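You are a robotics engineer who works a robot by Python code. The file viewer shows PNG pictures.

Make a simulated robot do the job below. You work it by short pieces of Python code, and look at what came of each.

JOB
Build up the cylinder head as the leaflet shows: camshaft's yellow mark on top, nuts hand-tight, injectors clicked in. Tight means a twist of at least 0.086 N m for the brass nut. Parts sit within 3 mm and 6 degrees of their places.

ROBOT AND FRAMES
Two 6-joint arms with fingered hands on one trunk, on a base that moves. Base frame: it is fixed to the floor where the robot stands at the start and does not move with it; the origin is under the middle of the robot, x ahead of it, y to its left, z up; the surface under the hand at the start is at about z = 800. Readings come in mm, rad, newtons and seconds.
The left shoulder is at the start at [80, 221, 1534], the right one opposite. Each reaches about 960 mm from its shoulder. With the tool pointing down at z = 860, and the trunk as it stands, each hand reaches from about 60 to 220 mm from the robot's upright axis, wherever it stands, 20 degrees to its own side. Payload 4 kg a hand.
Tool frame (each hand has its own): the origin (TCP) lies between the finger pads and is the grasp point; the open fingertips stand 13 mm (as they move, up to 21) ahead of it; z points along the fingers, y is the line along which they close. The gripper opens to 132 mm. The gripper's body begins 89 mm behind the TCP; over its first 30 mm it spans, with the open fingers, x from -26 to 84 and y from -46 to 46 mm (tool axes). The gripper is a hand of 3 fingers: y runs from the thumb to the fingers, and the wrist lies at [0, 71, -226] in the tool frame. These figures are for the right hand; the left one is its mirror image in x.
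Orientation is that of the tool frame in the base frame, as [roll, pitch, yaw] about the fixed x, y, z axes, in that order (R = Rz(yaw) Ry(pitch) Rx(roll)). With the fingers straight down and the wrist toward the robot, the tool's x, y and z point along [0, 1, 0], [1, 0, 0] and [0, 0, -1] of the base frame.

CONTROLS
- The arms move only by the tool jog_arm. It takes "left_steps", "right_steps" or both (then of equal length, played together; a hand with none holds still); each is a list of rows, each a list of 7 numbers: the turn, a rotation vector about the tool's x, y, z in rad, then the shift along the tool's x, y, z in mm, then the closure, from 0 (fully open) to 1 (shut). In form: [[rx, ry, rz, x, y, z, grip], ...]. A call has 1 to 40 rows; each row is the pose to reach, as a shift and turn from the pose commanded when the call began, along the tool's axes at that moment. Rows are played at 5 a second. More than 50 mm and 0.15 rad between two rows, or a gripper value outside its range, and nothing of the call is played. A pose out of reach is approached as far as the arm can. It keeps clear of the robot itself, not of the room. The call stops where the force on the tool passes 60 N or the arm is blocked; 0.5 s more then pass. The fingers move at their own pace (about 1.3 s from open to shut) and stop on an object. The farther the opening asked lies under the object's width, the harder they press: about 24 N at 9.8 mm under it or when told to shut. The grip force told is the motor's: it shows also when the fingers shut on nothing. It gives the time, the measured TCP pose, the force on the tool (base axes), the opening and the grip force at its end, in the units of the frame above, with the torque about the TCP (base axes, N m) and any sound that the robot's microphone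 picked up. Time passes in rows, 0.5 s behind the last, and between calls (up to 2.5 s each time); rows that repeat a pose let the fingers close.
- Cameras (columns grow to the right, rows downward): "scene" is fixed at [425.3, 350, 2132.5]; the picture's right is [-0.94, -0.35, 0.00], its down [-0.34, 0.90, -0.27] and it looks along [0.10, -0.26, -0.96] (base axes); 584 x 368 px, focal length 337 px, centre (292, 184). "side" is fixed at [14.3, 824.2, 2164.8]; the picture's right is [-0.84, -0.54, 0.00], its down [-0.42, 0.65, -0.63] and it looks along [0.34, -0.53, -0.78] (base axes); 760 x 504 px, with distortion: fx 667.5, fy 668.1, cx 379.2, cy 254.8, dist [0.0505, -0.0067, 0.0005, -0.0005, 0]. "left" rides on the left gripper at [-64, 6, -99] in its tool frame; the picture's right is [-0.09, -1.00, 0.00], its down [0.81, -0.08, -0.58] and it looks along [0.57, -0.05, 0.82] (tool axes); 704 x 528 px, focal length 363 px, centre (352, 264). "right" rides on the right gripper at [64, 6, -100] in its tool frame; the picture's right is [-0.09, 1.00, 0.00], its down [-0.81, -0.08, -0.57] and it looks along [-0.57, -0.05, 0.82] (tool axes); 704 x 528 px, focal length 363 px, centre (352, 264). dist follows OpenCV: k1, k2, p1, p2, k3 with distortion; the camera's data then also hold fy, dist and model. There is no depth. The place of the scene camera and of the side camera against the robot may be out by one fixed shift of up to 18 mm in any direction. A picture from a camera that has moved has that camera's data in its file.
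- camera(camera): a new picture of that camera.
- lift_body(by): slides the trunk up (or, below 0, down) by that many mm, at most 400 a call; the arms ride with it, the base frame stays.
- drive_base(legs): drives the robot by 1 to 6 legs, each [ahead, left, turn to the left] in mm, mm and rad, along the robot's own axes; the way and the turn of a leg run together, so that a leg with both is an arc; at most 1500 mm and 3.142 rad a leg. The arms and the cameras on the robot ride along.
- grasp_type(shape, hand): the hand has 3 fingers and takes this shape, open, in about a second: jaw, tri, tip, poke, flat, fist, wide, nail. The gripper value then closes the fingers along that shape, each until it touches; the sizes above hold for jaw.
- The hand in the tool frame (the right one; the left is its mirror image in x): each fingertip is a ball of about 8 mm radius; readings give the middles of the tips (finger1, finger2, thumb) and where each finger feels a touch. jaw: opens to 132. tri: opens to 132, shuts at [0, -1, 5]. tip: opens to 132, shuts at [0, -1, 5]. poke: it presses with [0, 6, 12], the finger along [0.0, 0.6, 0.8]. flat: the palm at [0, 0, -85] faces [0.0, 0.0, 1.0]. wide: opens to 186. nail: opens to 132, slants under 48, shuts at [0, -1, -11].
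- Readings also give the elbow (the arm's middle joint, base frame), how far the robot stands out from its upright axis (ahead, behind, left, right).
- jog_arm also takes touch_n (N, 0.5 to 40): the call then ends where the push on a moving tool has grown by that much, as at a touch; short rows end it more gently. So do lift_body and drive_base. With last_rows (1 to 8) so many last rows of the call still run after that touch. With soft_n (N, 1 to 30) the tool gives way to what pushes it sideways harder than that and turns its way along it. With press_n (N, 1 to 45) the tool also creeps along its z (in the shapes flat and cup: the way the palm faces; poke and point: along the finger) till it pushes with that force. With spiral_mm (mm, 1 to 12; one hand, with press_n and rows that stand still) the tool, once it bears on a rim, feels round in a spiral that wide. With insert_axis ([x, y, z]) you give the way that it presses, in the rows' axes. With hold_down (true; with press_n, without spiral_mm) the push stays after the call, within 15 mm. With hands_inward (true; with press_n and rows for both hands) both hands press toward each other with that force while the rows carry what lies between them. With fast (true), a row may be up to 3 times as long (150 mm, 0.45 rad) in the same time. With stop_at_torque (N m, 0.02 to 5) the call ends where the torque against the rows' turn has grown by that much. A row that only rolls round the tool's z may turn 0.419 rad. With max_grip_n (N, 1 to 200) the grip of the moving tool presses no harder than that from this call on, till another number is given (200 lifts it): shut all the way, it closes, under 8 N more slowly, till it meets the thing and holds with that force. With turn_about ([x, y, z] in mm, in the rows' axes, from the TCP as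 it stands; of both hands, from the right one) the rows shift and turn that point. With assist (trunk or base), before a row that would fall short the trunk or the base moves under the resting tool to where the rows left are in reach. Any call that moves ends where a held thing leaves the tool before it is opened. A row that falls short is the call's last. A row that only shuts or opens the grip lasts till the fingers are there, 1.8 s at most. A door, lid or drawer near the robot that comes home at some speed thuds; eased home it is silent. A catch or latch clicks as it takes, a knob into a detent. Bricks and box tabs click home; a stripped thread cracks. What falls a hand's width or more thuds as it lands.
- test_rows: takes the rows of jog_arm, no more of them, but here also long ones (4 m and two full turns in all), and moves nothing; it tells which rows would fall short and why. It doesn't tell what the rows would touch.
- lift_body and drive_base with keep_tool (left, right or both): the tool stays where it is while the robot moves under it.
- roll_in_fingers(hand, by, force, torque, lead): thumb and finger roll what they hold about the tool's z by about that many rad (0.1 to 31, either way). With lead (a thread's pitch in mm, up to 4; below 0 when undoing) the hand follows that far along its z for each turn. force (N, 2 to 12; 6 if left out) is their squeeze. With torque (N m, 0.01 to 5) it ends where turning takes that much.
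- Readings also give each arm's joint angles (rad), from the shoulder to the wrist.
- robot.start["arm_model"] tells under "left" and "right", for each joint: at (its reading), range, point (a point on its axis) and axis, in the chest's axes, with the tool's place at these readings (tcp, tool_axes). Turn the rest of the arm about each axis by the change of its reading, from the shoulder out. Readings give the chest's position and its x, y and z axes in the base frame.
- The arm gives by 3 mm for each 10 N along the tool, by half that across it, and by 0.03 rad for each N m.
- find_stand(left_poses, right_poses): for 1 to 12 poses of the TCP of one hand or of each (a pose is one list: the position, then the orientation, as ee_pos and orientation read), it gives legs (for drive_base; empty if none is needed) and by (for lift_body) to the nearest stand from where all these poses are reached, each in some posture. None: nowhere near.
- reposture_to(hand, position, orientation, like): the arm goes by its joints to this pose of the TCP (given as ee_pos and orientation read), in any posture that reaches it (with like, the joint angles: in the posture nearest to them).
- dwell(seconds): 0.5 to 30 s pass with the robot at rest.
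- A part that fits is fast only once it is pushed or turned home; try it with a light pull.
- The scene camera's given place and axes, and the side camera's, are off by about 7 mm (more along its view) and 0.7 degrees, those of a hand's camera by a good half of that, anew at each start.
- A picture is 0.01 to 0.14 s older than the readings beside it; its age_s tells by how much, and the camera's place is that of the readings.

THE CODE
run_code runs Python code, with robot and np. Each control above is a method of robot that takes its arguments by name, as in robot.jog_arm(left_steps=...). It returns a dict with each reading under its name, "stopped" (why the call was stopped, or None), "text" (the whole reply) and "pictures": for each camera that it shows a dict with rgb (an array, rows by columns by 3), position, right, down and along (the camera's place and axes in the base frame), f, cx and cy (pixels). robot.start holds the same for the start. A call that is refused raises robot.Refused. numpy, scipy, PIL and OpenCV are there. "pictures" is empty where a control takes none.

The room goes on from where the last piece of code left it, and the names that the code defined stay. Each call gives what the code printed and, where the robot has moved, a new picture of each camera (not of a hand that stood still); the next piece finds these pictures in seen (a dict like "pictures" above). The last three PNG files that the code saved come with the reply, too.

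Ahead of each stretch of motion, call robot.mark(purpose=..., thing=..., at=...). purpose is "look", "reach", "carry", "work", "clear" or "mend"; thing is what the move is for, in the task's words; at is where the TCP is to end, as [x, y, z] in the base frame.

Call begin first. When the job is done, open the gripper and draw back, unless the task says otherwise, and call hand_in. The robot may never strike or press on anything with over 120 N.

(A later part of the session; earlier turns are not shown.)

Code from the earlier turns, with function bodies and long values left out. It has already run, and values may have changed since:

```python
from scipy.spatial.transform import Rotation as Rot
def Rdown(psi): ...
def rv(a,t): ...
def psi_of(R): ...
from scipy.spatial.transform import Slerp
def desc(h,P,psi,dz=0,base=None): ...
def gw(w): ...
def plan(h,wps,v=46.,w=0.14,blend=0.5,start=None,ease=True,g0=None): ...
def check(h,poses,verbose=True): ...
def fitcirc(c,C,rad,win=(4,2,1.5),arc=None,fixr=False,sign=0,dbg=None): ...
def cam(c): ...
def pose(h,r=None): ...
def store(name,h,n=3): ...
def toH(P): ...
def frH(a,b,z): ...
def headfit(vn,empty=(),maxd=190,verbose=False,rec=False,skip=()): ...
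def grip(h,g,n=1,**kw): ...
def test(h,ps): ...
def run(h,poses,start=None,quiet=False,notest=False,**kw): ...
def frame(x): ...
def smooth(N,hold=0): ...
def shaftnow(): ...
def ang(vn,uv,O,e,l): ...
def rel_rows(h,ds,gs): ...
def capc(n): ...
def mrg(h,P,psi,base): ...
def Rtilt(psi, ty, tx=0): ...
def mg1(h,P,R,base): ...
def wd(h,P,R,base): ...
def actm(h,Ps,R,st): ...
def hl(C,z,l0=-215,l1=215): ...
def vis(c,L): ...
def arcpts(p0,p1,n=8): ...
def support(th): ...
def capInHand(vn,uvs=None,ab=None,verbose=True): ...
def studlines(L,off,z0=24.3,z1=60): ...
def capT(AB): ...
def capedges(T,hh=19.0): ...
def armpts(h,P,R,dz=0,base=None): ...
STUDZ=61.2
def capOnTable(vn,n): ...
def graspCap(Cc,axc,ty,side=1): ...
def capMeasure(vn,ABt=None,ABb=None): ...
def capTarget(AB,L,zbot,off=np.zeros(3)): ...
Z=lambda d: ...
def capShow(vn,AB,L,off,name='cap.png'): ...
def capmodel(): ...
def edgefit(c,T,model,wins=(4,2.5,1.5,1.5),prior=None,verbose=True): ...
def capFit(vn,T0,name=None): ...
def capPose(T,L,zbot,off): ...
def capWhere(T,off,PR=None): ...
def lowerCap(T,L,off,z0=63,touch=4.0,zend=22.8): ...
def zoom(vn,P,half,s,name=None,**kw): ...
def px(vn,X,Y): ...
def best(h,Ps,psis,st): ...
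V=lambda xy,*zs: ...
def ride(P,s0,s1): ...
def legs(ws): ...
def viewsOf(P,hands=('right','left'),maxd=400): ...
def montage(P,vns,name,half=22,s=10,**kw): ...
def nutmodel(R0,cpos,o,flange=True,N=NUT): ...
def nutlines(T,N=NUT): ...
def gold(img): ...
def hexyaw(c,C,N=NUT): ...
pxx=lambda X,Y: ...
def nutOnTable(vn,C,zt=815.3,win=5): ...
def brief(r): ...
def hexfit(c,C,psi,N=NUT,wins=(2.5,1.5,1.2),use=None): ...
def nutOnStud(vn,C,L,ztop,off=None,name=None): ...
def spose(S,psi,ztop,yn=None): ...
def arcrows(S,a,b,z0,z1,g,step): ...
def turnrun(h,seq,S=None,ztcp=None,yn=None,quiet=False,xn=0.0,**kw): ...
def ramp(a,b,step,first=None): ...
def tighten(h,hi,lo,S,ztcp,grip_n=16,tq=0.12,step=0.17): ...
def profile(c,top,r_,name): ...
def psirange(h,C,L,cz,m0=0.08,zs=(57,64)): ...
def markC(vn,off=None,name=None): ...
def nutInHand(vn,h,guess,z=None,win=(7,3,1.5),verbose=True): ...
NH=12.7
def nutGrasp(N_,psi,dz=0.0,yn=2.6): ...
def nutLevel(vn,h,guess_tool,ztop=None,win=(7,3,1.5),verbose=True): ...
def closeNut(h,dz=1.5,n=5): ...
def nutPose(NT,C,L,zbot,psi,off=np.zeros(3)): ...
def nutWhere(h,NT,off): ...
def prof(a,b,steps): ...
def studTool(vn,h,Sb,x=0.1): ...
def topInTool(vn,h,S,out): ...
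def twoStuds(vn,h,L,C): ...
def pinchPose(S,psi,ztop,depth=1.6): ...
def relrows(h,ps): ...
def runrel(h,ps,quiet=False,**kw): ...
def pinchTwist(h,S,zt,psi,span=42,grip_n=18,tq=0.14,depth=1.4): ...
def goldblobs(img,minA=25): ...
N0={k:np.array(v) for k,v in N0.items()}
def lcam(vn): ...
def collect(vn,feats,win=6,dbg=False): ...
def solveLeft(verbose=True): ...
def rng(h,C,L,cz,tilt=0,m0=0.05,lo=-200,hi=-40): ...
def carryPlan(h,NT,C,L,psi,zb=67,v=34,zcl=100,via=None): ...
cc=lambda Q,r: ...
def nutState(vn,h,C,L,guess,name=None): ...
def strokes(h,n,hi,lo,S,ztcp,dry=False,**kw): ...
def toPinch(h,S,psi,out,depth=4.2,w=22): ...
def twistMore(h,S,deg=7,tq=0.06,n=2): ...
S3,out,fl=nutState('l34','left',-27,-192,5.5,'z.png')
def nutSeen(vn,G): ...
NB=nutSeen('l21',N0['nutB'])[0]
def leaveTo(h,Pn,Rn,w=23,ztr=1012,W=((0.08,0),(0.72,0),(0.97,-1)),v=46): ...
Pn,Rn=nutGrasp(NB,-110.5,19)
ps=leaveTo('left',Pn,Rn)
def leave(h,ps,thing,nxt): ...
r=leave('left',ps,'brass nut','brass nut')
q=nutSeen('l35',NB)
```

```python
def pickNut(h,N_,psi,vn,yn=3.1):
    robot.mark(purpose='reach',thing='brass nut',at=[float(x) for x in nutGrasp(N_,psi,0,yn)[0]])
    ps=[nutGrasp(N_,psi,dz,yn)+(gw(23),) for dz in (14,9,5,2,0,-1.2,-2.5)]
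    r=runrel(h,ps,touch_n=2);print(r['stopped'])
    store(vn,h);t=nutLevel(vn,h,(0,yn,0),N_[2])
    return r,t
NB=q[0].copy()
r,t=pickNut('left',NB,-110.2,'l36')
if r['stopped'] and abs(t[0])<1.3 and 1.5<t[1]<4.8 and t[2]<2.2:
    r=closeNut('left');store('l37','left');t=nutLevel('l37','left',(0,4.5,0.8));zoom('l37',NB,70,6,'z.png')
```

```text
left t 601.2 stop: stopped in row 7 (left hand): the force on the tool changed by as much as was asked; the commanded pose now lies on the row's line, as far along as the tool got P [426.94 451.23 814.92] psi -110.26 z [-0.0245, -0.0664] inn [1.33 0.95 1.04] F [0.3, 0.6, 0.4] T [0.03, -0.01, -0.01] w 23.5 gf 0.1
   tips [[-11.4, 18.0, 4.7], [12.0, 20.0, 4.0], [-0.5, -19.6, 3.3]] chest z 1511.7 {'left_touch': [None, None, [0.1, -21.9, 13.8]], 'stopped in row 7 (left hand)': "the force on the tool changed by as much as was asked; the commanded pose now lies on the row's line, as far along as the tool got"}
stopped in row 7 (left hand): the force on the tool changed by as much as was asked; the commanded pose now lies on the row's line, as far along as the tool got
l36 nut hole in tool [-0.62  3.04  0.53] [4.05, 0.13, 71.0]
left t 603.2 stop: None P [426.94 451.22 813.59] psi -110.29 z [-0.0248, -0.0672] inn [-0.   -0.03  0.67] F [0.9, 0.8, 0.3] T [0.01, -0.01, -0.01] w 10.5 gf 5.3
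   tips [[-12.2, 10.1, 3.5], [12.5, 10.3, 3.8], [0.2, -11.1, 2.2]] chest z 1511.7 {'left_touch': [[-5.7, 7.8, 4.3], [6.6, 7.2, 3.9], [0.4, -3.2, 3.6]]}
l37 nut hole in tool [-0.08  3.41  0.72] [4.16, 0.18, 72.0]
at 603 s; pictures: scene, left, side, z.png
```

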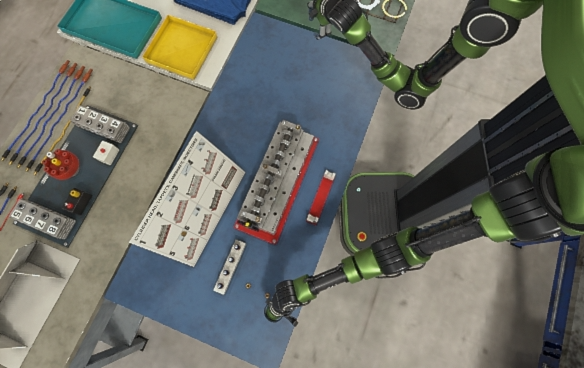

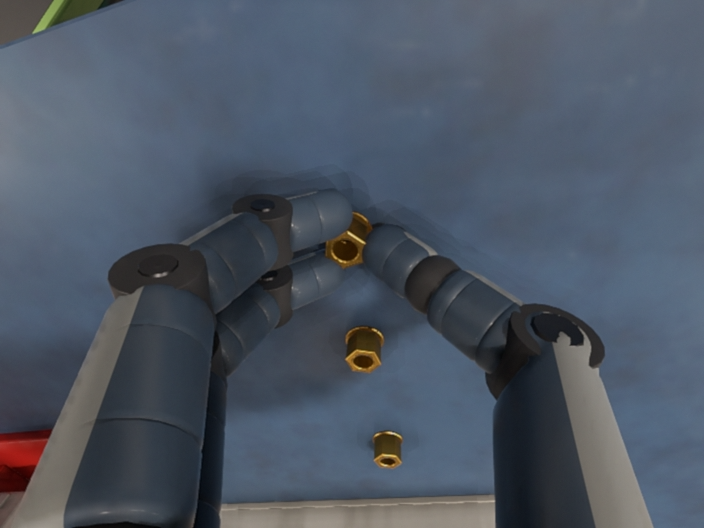

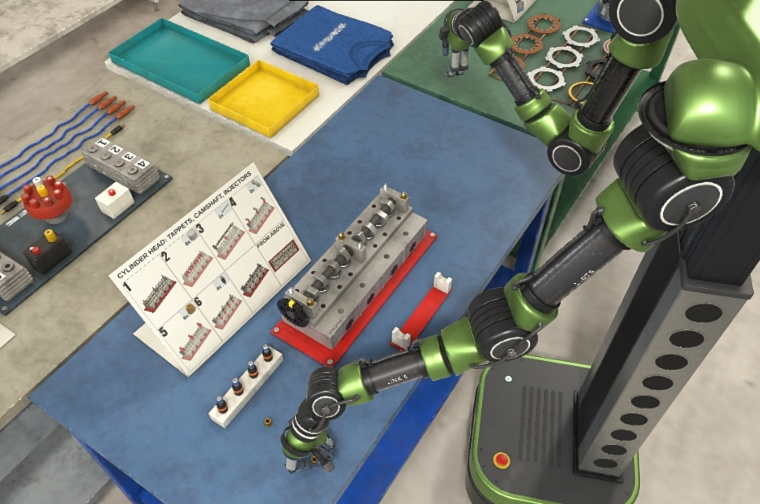

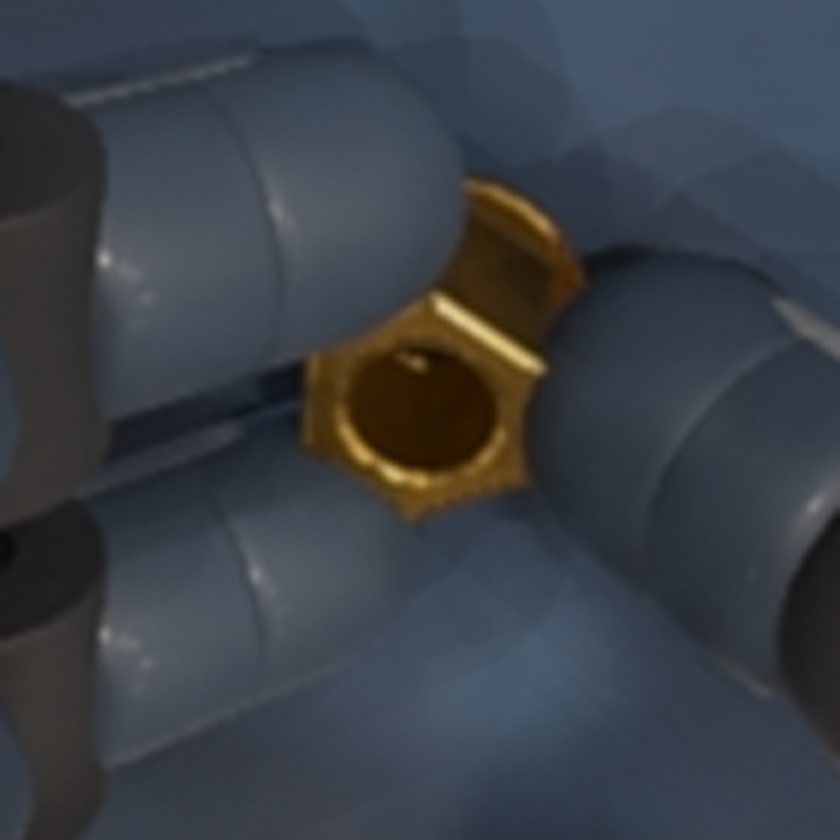

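```python
def overStud(vn,h,C,L,guess):
    store(vn,h);o=headfit(vn,maxd=260);t=nutLevel(vn,h,guess)
    P,R=pose(h);NTt=studTool(vn,h,P+R@t,-0.2)[0];print('NT',NTt,'nut at',nutWhere(h,NTt,o))
    c=cam(vn);f3=fitcirc(c,frH(C,L,43.3)+o,4.6,win=(3,2,1.5),arc=(100,260),sign=1)
    if f3: print('cap hole',toH(f3[0]-o),f3[1:])
    f2=fitcirc(c,frH(-C,L,STUDZ)+o,2.6,win=(5,2,1.5),sign=-1)
    if f2: print('other stud',toH(f2[0]-o),f2[1:])
    cap=np.array([frH(a,L+b,43.3)+o for a,b in((-38,-9),(-38,9),(38,9),(38,-9),(-38,-9))]);Nn=P+R@NTt
    zoom(vn,frH(C,L,66),90,5,'z.png',lines=[cap],circs=[(frH(C,L,43.3)+o,4.0),(frH(-C,L,STUDZ)+o,2.6),(Nn,4.2),(Nn-[0,0,NH-0.7],8.5),(frH(C,L,STUDZ)+o,2.6)])
    return NTt,o
NT=np.array([-0.1,3.6,1.2])
pc=carryPlan('left',NT,-27,0,-72,zb=68,via=[(0.06,905),(0.36,1008),(0.93,1008)])
print([np.round(toH(p[0])).tolist() for p in pc]);check('left',pc)
robot.mark(purpose='carry',thing='brass nut',at=[float(x) for x in pc[-1][0]])
r=run('left',pc);print(r['stopped'])
NT,o=overStud('l38','left',-27,0,(0,3.6,1.0))
```

```text
[[-204.0, 435.0, -84.0], [-204.0, 435.0, -74.0], [-202.0, 429.0, -55.0], [-197.0, 418.0, -24.0], [-191.0, 404.0, 3.0], [-182.0, 381.0, 24.0], [-172.0, 356.0, 44.0], [-162.0, 332.0, 64.0], [-152.0, 307.0, 83.0], [-142.0, 282.0, 100.0], [-130.0, 253.0, 105.0], [-117.0, 222.0, 105.0], [-105.0, 192.0, 105.0], [-92.0, 161.0, 105.0], [-80.0, 131.0, 105.0], [-68.0, 100.0, 105.0], [-55.0, 70.0, 105.0], [-43.0, 40.0, 102.0], [-32.0, 14.0, 89.0], [-28.0, 4.0, 82.0]]
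20 rows; min margin 0.07 j5 at row 17; elbow min 1163; max joint step 0.15
left t 608.4 stop: None P [594.99  16.22 984.93] psi -72.14 z [0.0194, -0.0648] inn [1.16 0.25 0.22] F [-0.7, -0.7, -0.4] T [-0.01, 0.03, -0.01] w 10.2 gf 5.1
   tips [[-12.2, 10.1, 3.5], [12.5, 10.3, 3.8], [0.2, -11.1, 2.2]] chest z 1511.1 {'left_touch': [[-4.4, 6.7, 4.9], [6.7, 6.9, 4.2], [0.0, -1.7, 3.1]]}
None
   headfit [-0.54  0.3  -0.08] yaw 0.04 deg ['h1a', 'h2a', 'h2b', 'h3b', 'h4a', 'h4b', 'h5b', 'h6b', 'i2', 'i3', 'i4'] rms 0.40 
l38 nut hole in tool [0.02 3.51 0.99] [4.26, 0.15, 65.0]
NT [-0.2   3.52  0.66] nut at [-25.79  -0.02  68.76]
cap hole [-27.34   0.45  43.3 ] (np.float64(4.632079919960323), 0.13012752762525695, 60)
other stud [27.2   0.03 61.2 ] (np.float64(2.2882304844971064), 0.13034815192885396, 42)
at 608 s; pictures: scene, left, side, z.png
```

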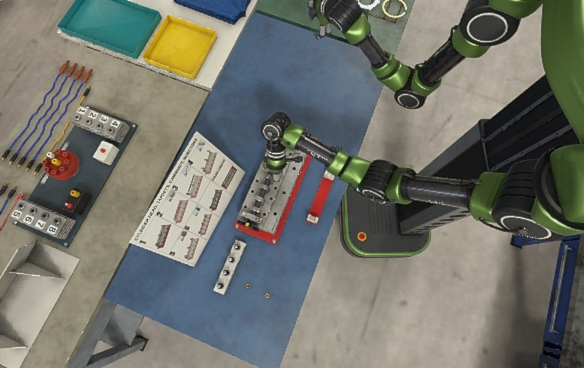

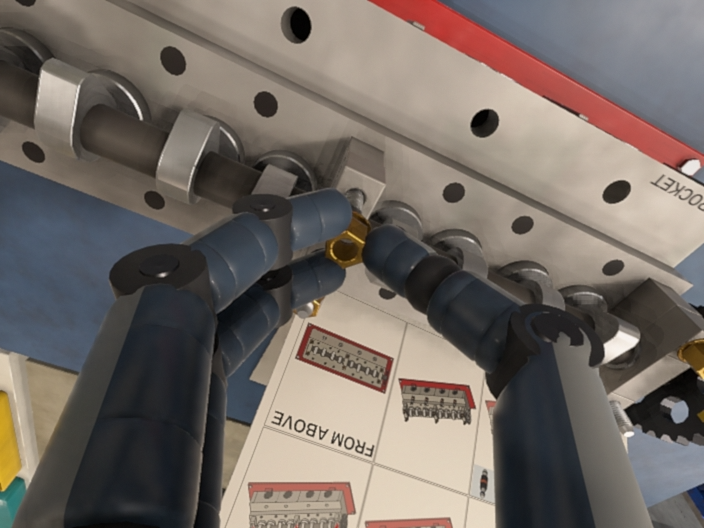

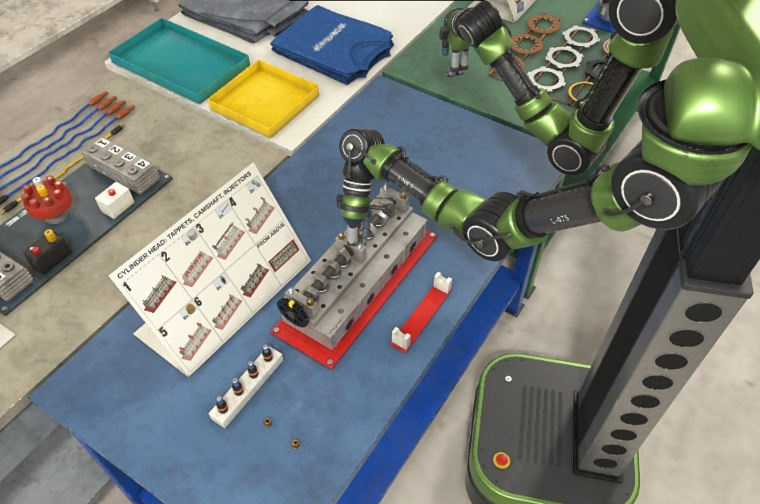

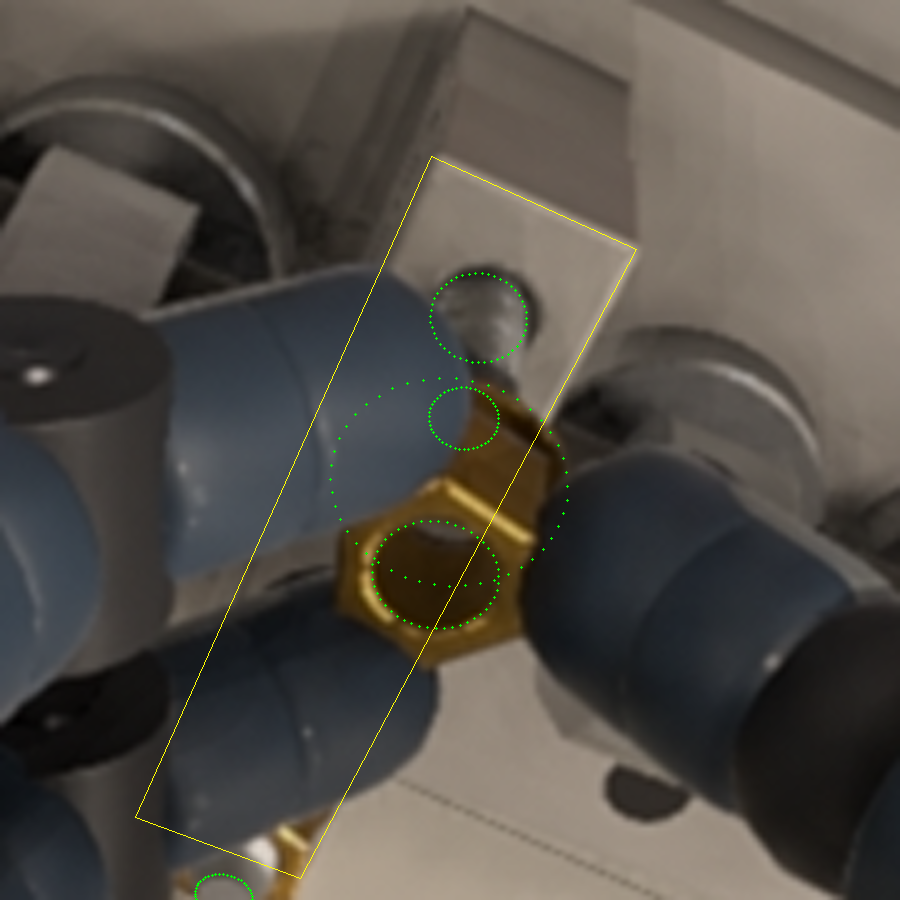

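```python
def ontoStud(h,NT,C_,L_,psi,o,vn,C,L):
    ps=[nutPose(NT,C_,L_,z,psi,o)+(1.0,) for z in (65.5,63.5,61,58,55,52,49.5,47.7)]
    robot.mark(purpose='carry',thing='brass nut',at=[float(x) for x in ps[-1][0]])
    r=runrel(h,ps,touch_n=4);print(r['stopped'],nutWhere(h,NT,o))
    S,out,fl=nutState(vn,h,C,L,0,'z.png');topInTool(vn,h,S,out);P,R=pose(h);print(S,R.T@(S-P))
    return S,out,fl
S,out,fl=ontoStud('left',NT+[0,0.2,0],-27.1,0.2,-72,o,'l39',-27,0)
```

```text
left t 610.6 stop: None P [593.77  16.72 964.17] psi -71.92 z [0.0218, -0.0675] inn [0.61 0.28 1.33] F [-0.1, -0.8, 0.8] T [0.01, 0.02, 0.03] w 7.9 gf 3.6
   tips [[-12.2, 10.1, 3.5], [11.8, 10.1, 5.3], [0.3, -11.3, 3.0]] chest z 1511.1 {'left_touch': [[-6.5, 7.2, 4.1], [6.2, 6.8, 4.8], [0.6, -3.4, 4.0]]}
None [-26.94   0.27  48.04]
   headfit [-0.37  0.68 -0.69] yaw -0.25 deg ['h2a', 'h2b', 'h3b', 'h4b', 'h5b', 'h6b', 'i2', 'i3', 'i4'] rms 0.66 
l39 stud [-26.89  -0.35  61.2 ] r 2.55 | stud stands out 0.35 side 0.36 flats 46.3 af 12.64 res 0.07 n 28
   nut top at tool z 1.4 (centred) / 1.2 (head)
[594.95  12.84 963.63] [-0.07  4.    0.83]
at 611 s; pictures: scene, left, side, z.png
```

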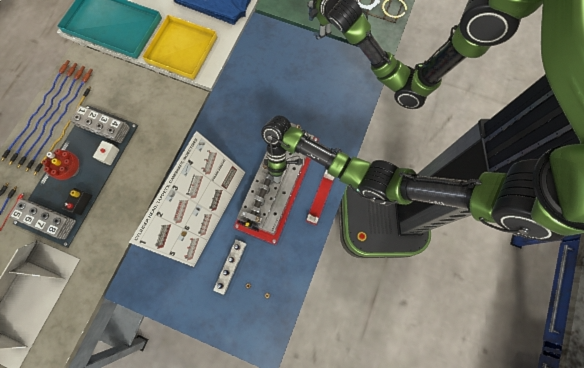

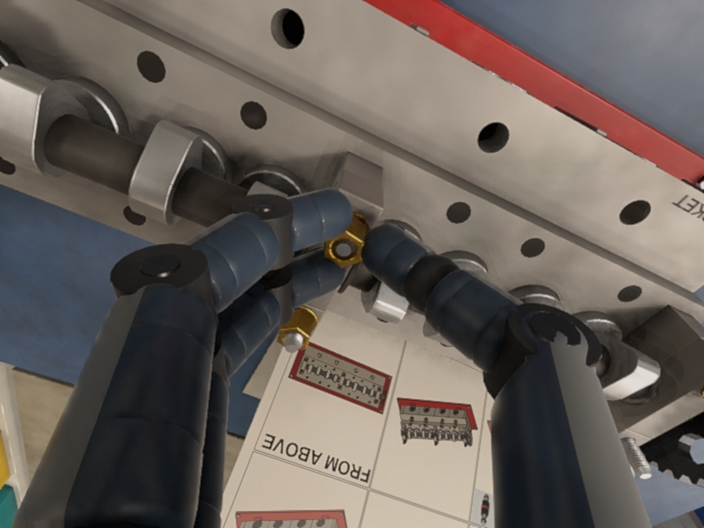

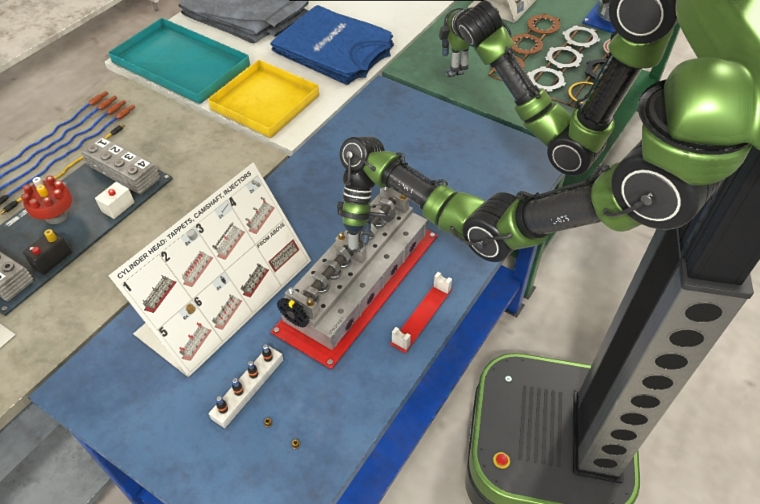

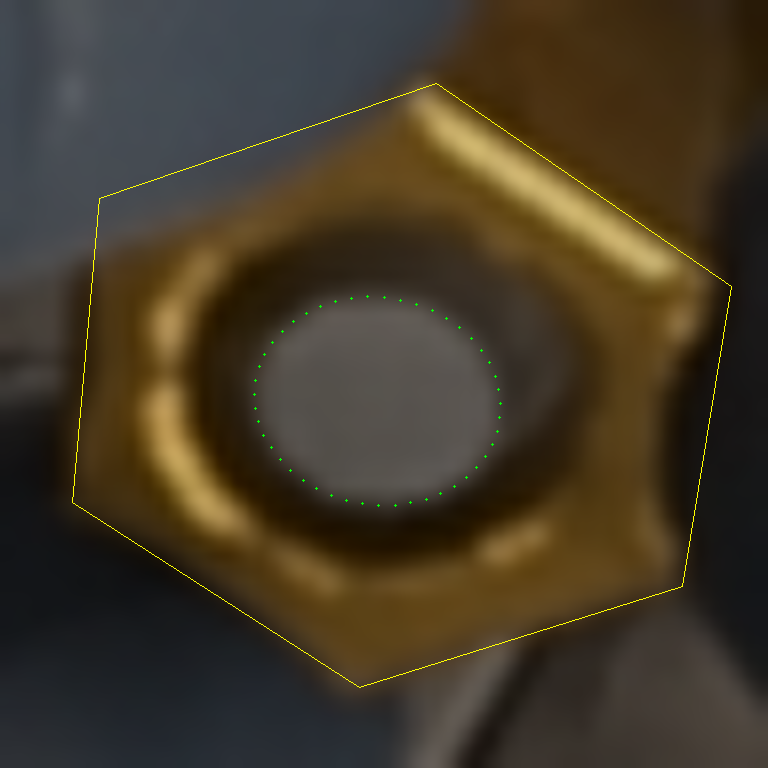

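```python
P,R=pose('left');hi,lo=-72,-190
robot.mark(purpose='work',thing='brass nut',at=[float(x) for x in P])
r=turnrun('left',[(a,1,0,1.0) for a in ramp(hi,lo,0.3,0.1)],S,P[2],yn=3.8,xn=-0.1,press_n=3);brief(r)
S1,out,fl=nutState('l40','left',-27,0,0.7,'z.png');topInTool('l40','left',S1,out);P,R=pose('left');print(S1,R.T@(S1-P))
```

```text
left t 612.8 stop: None P [598.98  12.72 962.61] psi -178.77 z [0.001, -0.0006] inn [ 0.41 -2.15  1.02] F [-0.6, 0.3, 2.2] T [0.01, 0.01, -0.02] w 6.4 gf 4.5
   tips [[-11.0, 9.4, 4.4], [12.4, 10.3, 4.1], [0.3, -11.3, 3.0]] chest z 1511.0 {'left_touch': [[-6.1, 4.2, 5.5], [5.9, 5.8, 6.0], [1.6, -2.2, 3.2]], 'left hand out of reach, approached as far as the arm can': 'row 8 (row 8: joint 6 at its end (1 is at the shoulder); short by 1.0 mm and 0.192 rad)'}
   took 2.2 s
['clock: 612.8', 'left hand out of reach, approached as far as the arm can: row 8 (row 8: joint 6 at its end (1 is at the shoulder); short by 1.0 mm and 0.192 rad)', "left joints allow a turn about the tool's z of: [0.0, -2.269]"]
   headfit [ 0.11  0.27 -0.53] yaw -0.08 deg ['h1a', 'h1b', 'h2a', 'h2b', 'h4a', 'h4b', 'i1', 'i3'] rms 0.27 
l40 stud [-26.73  -0.33  61.2 ] r 2.54 | stud stands out 1.21 side 0.18 flats 8.2 af 12.77 res 0.04 n 32
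   nut top at tool z -0.1 (centred) / 0.0 (head)
[595.6   12.44 963.8 ] [ 0.2   3.38 -1.19]
at 613 s; pictures: scene, left, side, z.png
```

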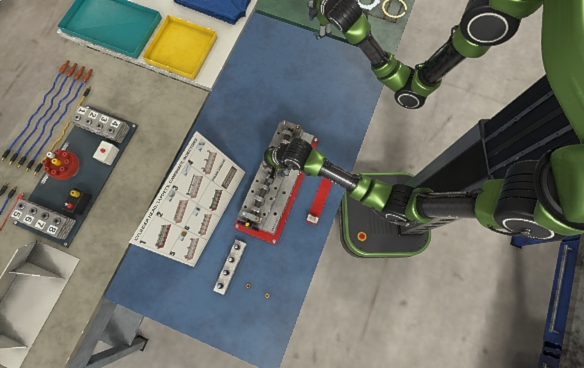

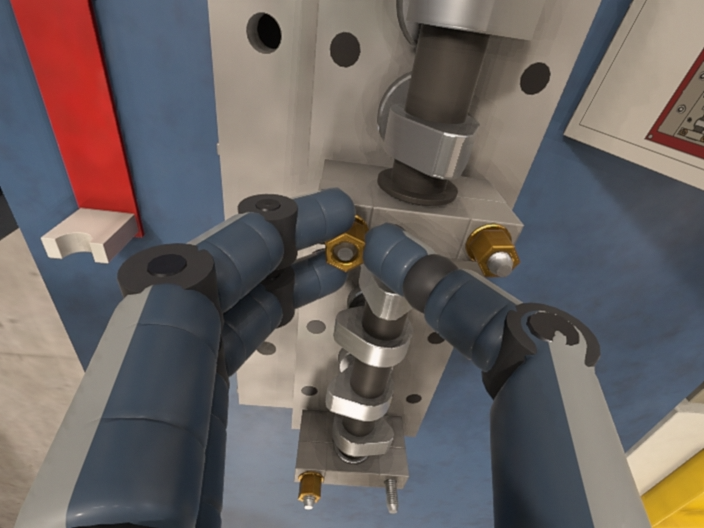

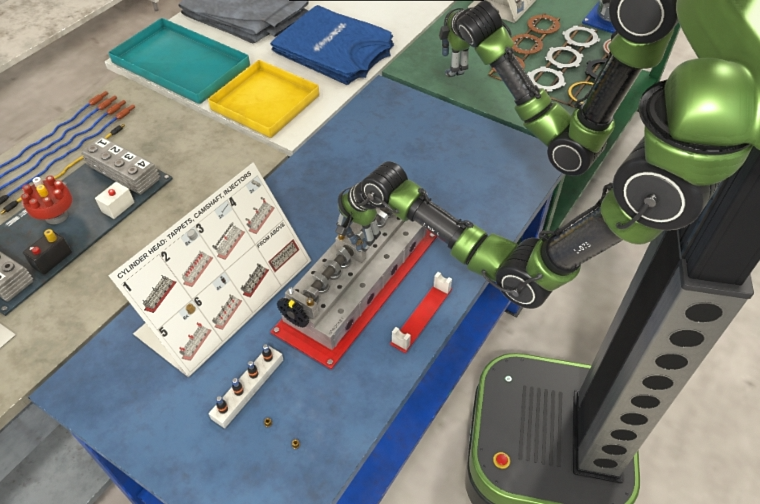

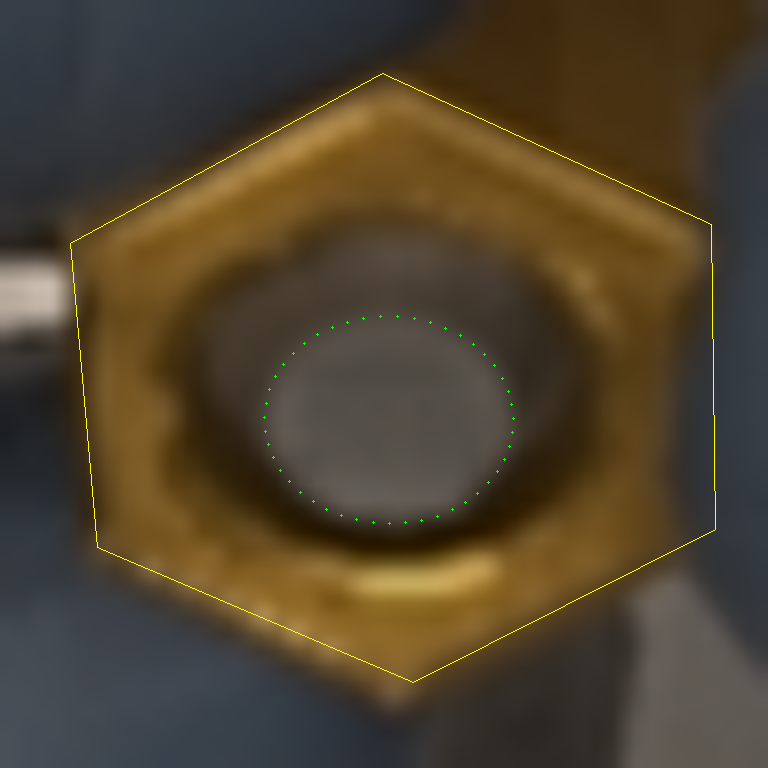

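```python
for a in(-64,-66,-68,-174,-176,-178): print(a,[desc('left',np.r_[S1[:2],z]-Rdown(a)@[0,3.2,0],a) for z in(963,959)])
hi,lo=-67,-176
SA=np.r_[(S[:2]+S1[:2])/2,S1[2]]
robot.mark(purpose='work',thing='brass nut',at=[float(SA[0]),float(SA[1]),963.0])
def runDown(n,z,vn,C,L,guess,S,tq=0.12,yn=3.1):
    r=strokes('left',n,hi,lo,S,z,yn=yn,xn=0.0,max_grip_n=10,stop_at_torque=tq);brief(r)
    S2,out,fl=nutState(vn,'left',C,L,guess,'z.png');topInTool(vn,'left',S2,out);P,R=pose('left');print(S2,R.T@(S2-P))
    return S2,out,fl
S2,out,fl=runDown(3,963.0,'l41',-27,0,2.4,SA)
```

```text
-64 ['0.08j5 e1240', '0.09j5 e1241']
-66 ['0.10j5 e1238', '0.11j5 e1238']
-68 ['0.11j5 e1236', '0.12j5 e1236']
-174 ['0.09j6 e1168', '0.10j6 e1167']
-176 ['0.05j6 e1167', '0.05j6 e1167']
-178 ['0.01j6 e1167', '0.01j6 e1167']
left t 627.6 stop: None P [598.69  12.78 962.34] psi -176.02 z [0.0013, 0.0021] inn [ 0.92 -0.23 -1.87] F [2.7, -1.2, 0.5] T [0.0, -0.04, 0.03] w 6.8 gf 9.7
   tips [[-11.3, 9.0, 4.5], [12.0, 8.9, 4.0], [0.2, -9.8, 2.9]] chest z 1510.6 {'left_touch': [[-6.8, 4.8, 5.1], [6.3, 8.3, 6.9], [1.6, -3.2, 2.6]]}
   took 14.8 s
['clock: 627.6', "left joints allow a turn about the tool's z of: [0.0, -2.269]"]
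   headfit [-0.4  -0.24  1.17] yaw 0.05 deg ['h1a', 'h1b', 'h2a', 'h2b', 'h4a', 'h4b', 'i1', 'i3'] rms 0.42 
l41 stud [-26.67   0.18  61.2 ] r 2.46 | stud stands out 2.42 side 0.11 flats 15.5 af 12.74 res 0.06 n 30
   nut top at tool z -0.7 (centred) / -0.7 (head)
[595.16  12.46 965.5 ] [ 0.07  3.54 -3.16]
at 628 s; pictures: scene, side, z.png
```

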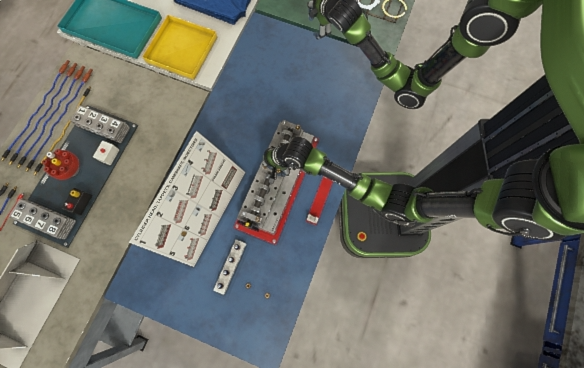

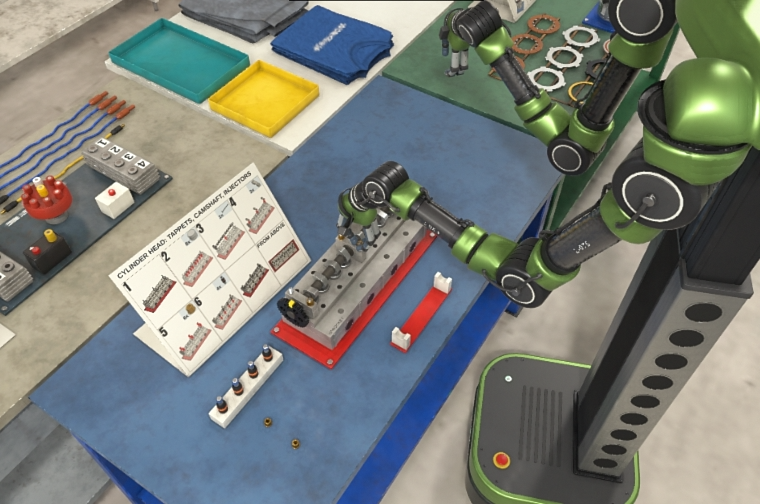

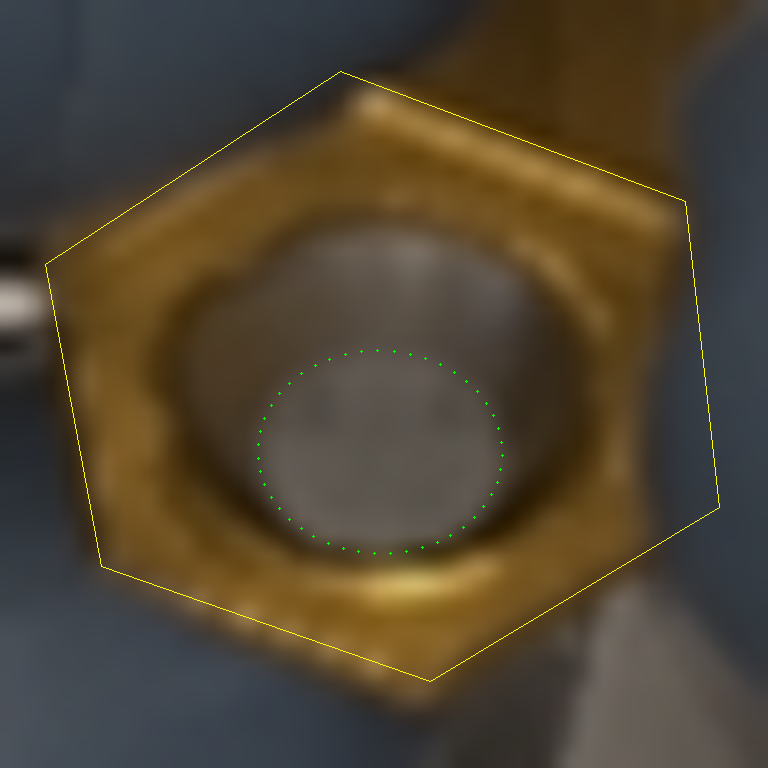

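```python
S2,out,fl=runDown(3,963.2,'l42',-27,0,3.6,S2+[0.2,-0.1,0])
```

```text
left t 642.3 stop: None P [598.63  12.91 963.26] psi -176.02 z [0.0014, 0.0015] inn [0.52 0.98 0.16] F [1.1, 2.5, -0.1] T [0.05, 0.04, 0.0] w 2.9 gf 10.0
   tips [[-11.7, 8.5, 5.3], [12.0, 8.9, 4.0], [-0.7, -10.2, 3.4]] chest z 1510.6 {'left_touch': [[-7.2, 6.0, 10.9], [5.7, 6.4, 3.6], [0.9, -3.0, 4.2]]}
   took 14.7 s
['clock: 642.3', "left joints allow a turn about the tool's z of: [0.0, -2.269]"]
   headfit [-0.24 -0.35  0.07] yaw -0.01 deg ['h1a', 'h1b', 'h2a', 'h2b', 'h4a', 'h4b', 'i1', 'i3'] rms 0.31 
l42 stud [-26.65  -0.29  61.2 ] r 2.61 | stud stands out 3.96 side 0.15 flats 12.8 af 12.59 res 0.05 n 20
   nut top at tool z 1.8 (centred) / 2.8 (head)
[595.33  11.87 964.4 ] [ 0.81  3.37 -1.15]
at 642 s; pictures: scene, left, side, z.png
```

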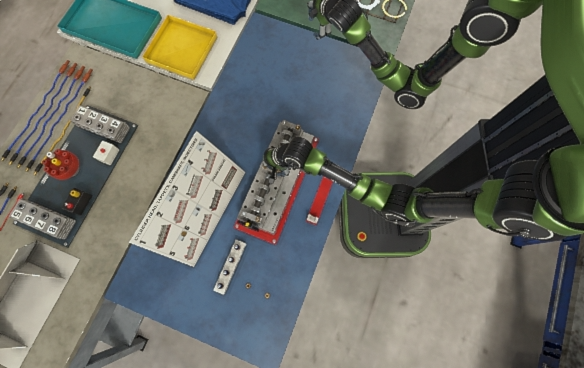

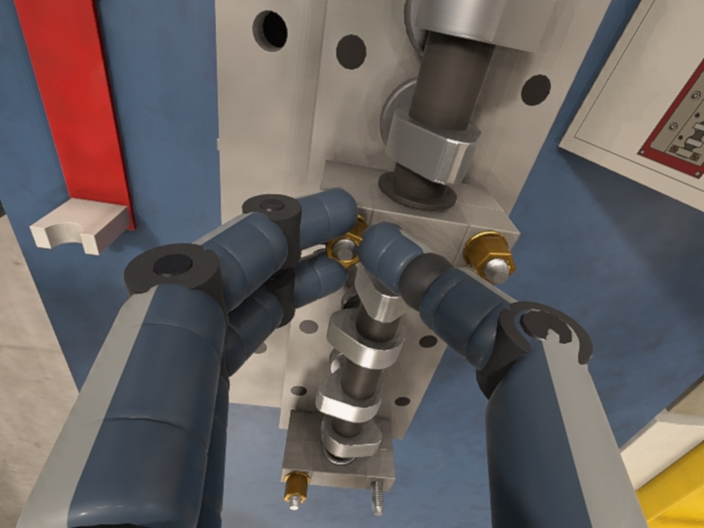

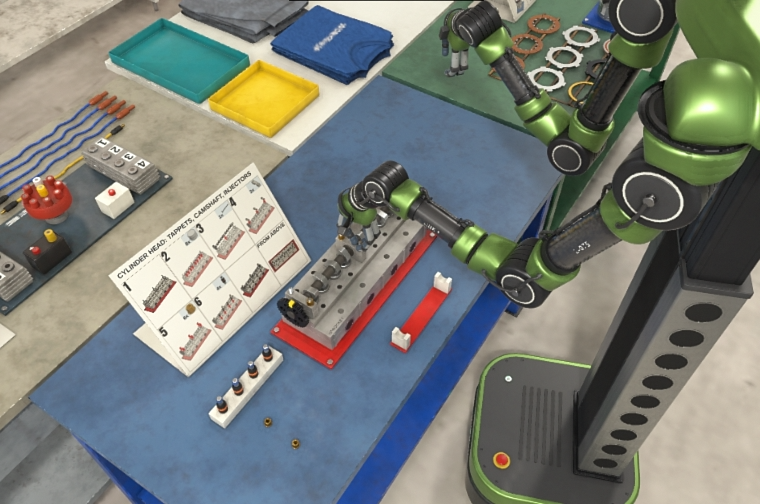

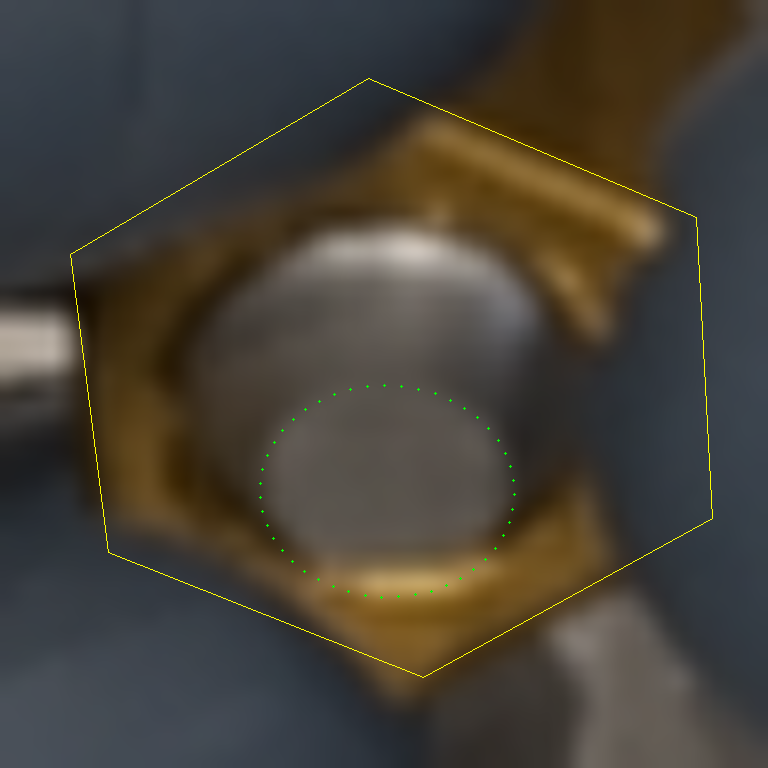

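```python
S2,out,fl=runDown(3,961.3,'l43',-27,0,4.8,S2+[0.0,0.3,0])
```

```text
left t 656.3 stop: None P [598.37  12.53 960.92] psi -175.93 z [0.0001, 0.0018] inn [-0.14  0.39 -1.08] F [1.8, 2.4, -0.2] T [0.06, -0.02, -0.01] w 5.0 gf 10.0
   tips [[-11.7, 8.5, 5.3], [12.0, 10.8, 5.2], [0.5, -10.1, 2.6]] chest z 1510.6 {'left_touch': [[-7.7, 5.5, 8.8], [6.5, 7.6, 6.9], [2.0, -3.5, 2.6]]}
   took 14.0 s
['clock: 656.3', "left joints allow a turn about the tool's z of: [0.0, -2.269]"]
   headfit [ 0.09 -0.88  0.3 ] yaw -0.10 deg ['h1a', 'h1b', 'h2a', 'h2b', 'h4a', 'h4b', 'i1', 'i3'] rms 0.26 
l43 stud [-26.87  -0.08  61.2 ] r 2.46 | stud stands out 4.65 side 0.05 flats 14.9 af 12.70 res 0.08 n 29
   nut top at tool z -0.0 (centred) / 0.9 (head)
[595.44  11.55 964.63] [ 0.76  2.99 -3.71]
at 656 s; pictures: scene, side, z.png
```

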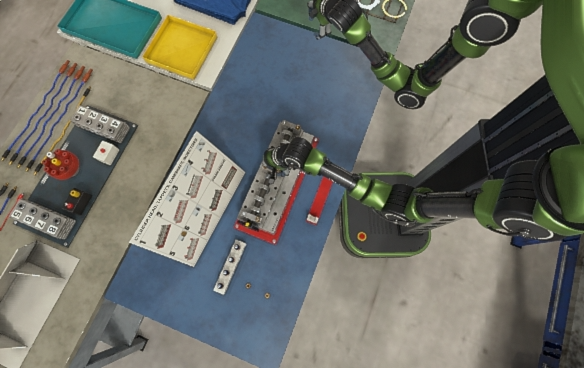

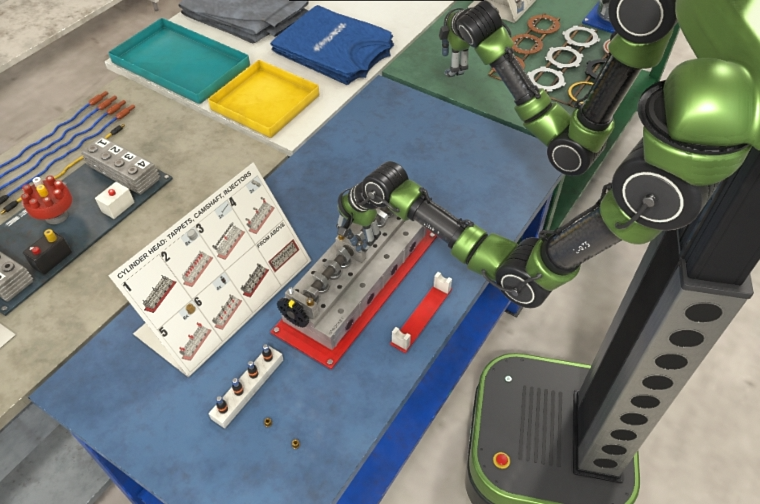

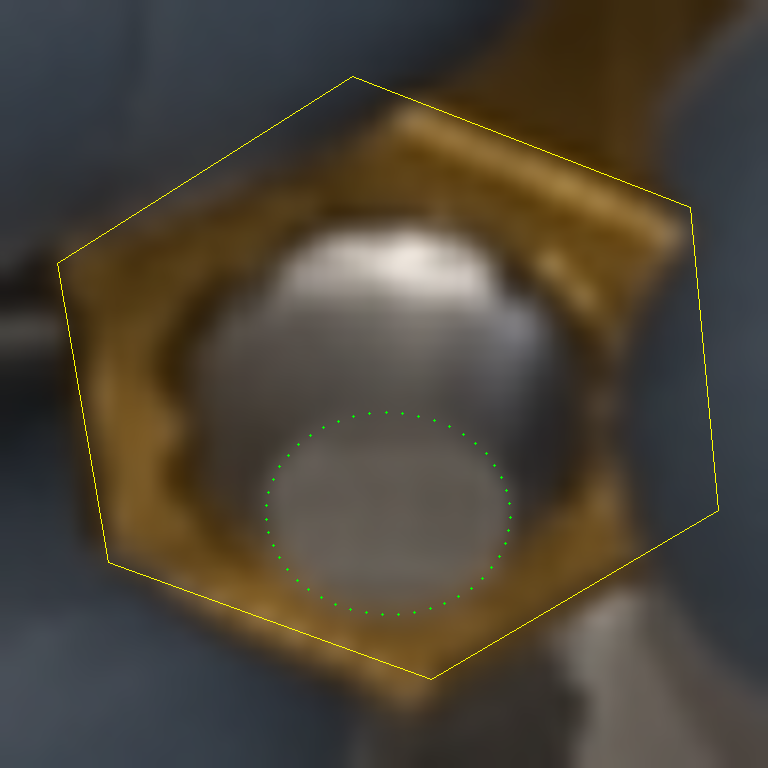

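```python
S2,out,fl=runDown(2,961.0,'l44',-27,0,5.4,S2+[0.1,0.4,0],tq=0.10)
```

```text
left t 666.0 stop: None P [598.15  12.02 961.39] psi -175.99 z [-0.0017, -0.0014] inn [-1.36 -0.44  1.11] F [-1.1, 2.5, -0.4] T [-0.05, 0.06, -0.01] w 4.7 gf 10.2
   tips [[-11.9, 5.8, 3.9], [12.1, 9.1, 4.9], [-0.2, -11.1, 2.6]] chest z 1511.5 {'left_touch': [[-7.0, 4.2, 4.4], [6.9, 5.7, 10.8], [0.1, -3.9, 3.1]]}
   took 9.7 s
['clock: 666.0', "left joints allow a turn about the tool's z of: [0.0, -2.269]"]
   headfit [ 0.8  -0.4  -0.59] yaw -0.08 deg ['h1a', 'h1b', 'h2a', 'h2b', 'h4a', 'h4b', 'i3'] rms 0.29 
l44 stud [-27.12  -0.46  61.2 ] r 2.50 | stud stands out 5.40 side 0.08 flats 9.0 af 12.84 res 0.07 n 19
   nut top at tool z 2.9 (centred) / 3.1 (head)
[595.89  11.66 963.74] [ 0.2   2.28 -2.35]
at 666 s; pictures: scene, side, z.png
```

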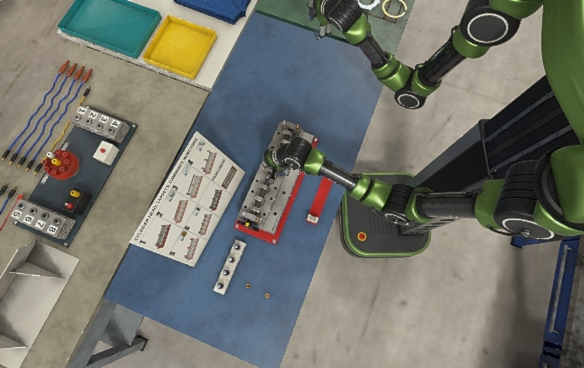

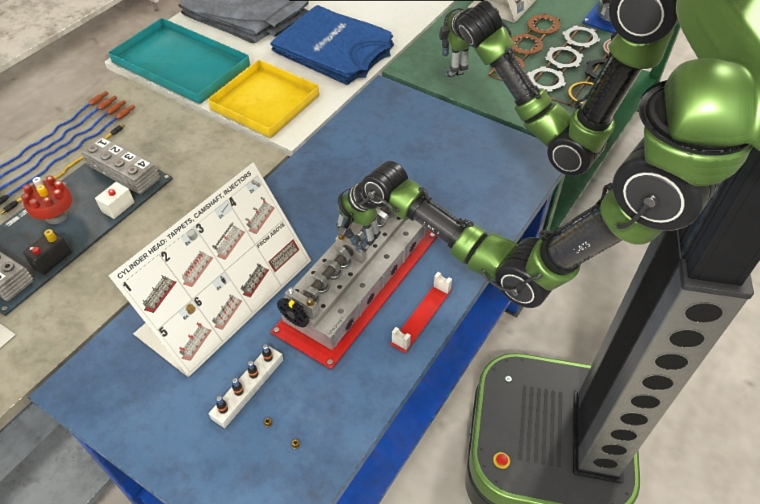

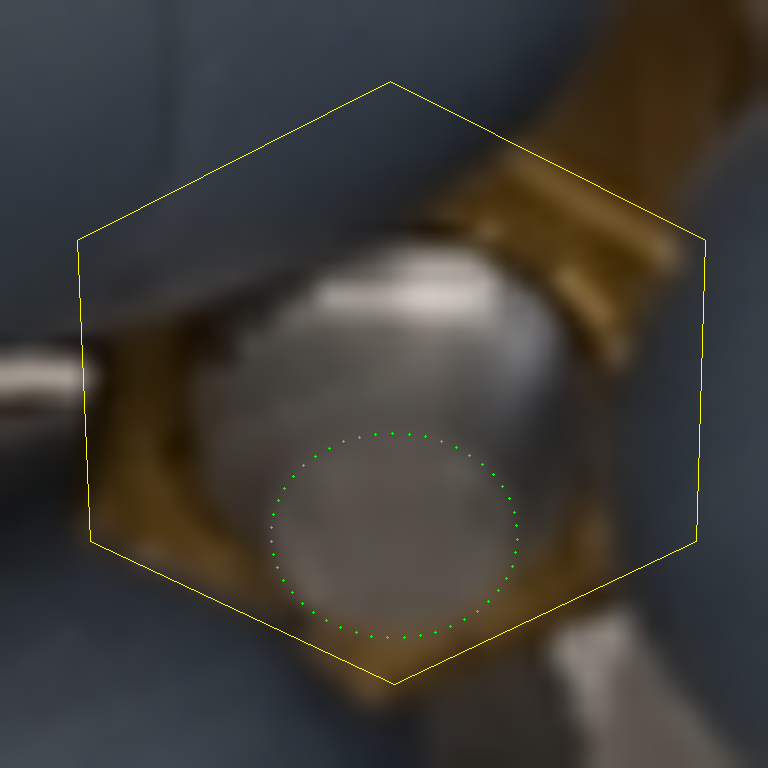

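```python
def toPinch(h,S,psi,out,depth=3.6,w=22):
    P,R=pose(h);Pn,Rn=pinchPose(S,psi,S[2]-out,depth);Q=np.r_[S[:2],S[2]-out]
    a=R.T@(Q-P);b=Rn.T@(Q-Pn);n=max(2,int(np.ceil(Rot.from_matrix(R.T@Rn).magnitude()/0.145)));sl=Slerp([0,1],Rot.from_matrix([R,Rn]))
    ps=[(P,R,gw(w))]
    for u in np.arange(1,n+1)/n:
        Ru=sl(u).as_matrix();ps.append((Q-Ru@(a+(b-a)*u),Ru,gw(w)))
    return ps
psi=-78;SA=np.r_[595.5,12.1,964.2]
ps=toPinch('left',SA,psi,5.4);check('left',ps)
r=runrel('left',ps);brief(r)
S2,out,fl=nutState('l45','left',-27,0,5.4,'z.png');P,R=pose('left');print(S2,R.T@(S2-[0,0,out]-P))
```

```text
13 rows; min margin 0.05 j6 at row 0; elbow min 1168; max joint step 0.18
left t 670.0 stop: None P [589.97  10.46 962.19] psi -77.95 z [0.0153, -0.0693] inn [ 1.09 -0.41 -0.83] F [-0.3, -1.0, 0.3] T [0.0, -0.01, 0.0] w 22.7 gf 0.1
   tips [[-12.1, 18.7, 4.9], [12.1, 18.7, 4.6], [0.5, -21.0, 4.5]] chest z 1512.1 {}
['clock: 670.0', "left joints allow a turn about the tool's z of: [1.745, -0.349]"]
   headfit [-0.02  1.12  0.  ] yaw -0.19 deg ['h1a', 'h2a', 'h2b', 'h3b', 'h4b', 'h5b', 'h6a', 'h6b', 'i2', 'i3', 'i4'] rms 0.59 
l45 stud [-26.31  -0.55  61.2 ] r 2.54 | stud stands out 4.90 side 0.32 flats 2.4 af 12.80 res 0.04 n 36
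[595.88  13.07 964.33] [ 6.33 -1.51  2.66]
at 670 s; pictures: scene, left, side, z.png
```

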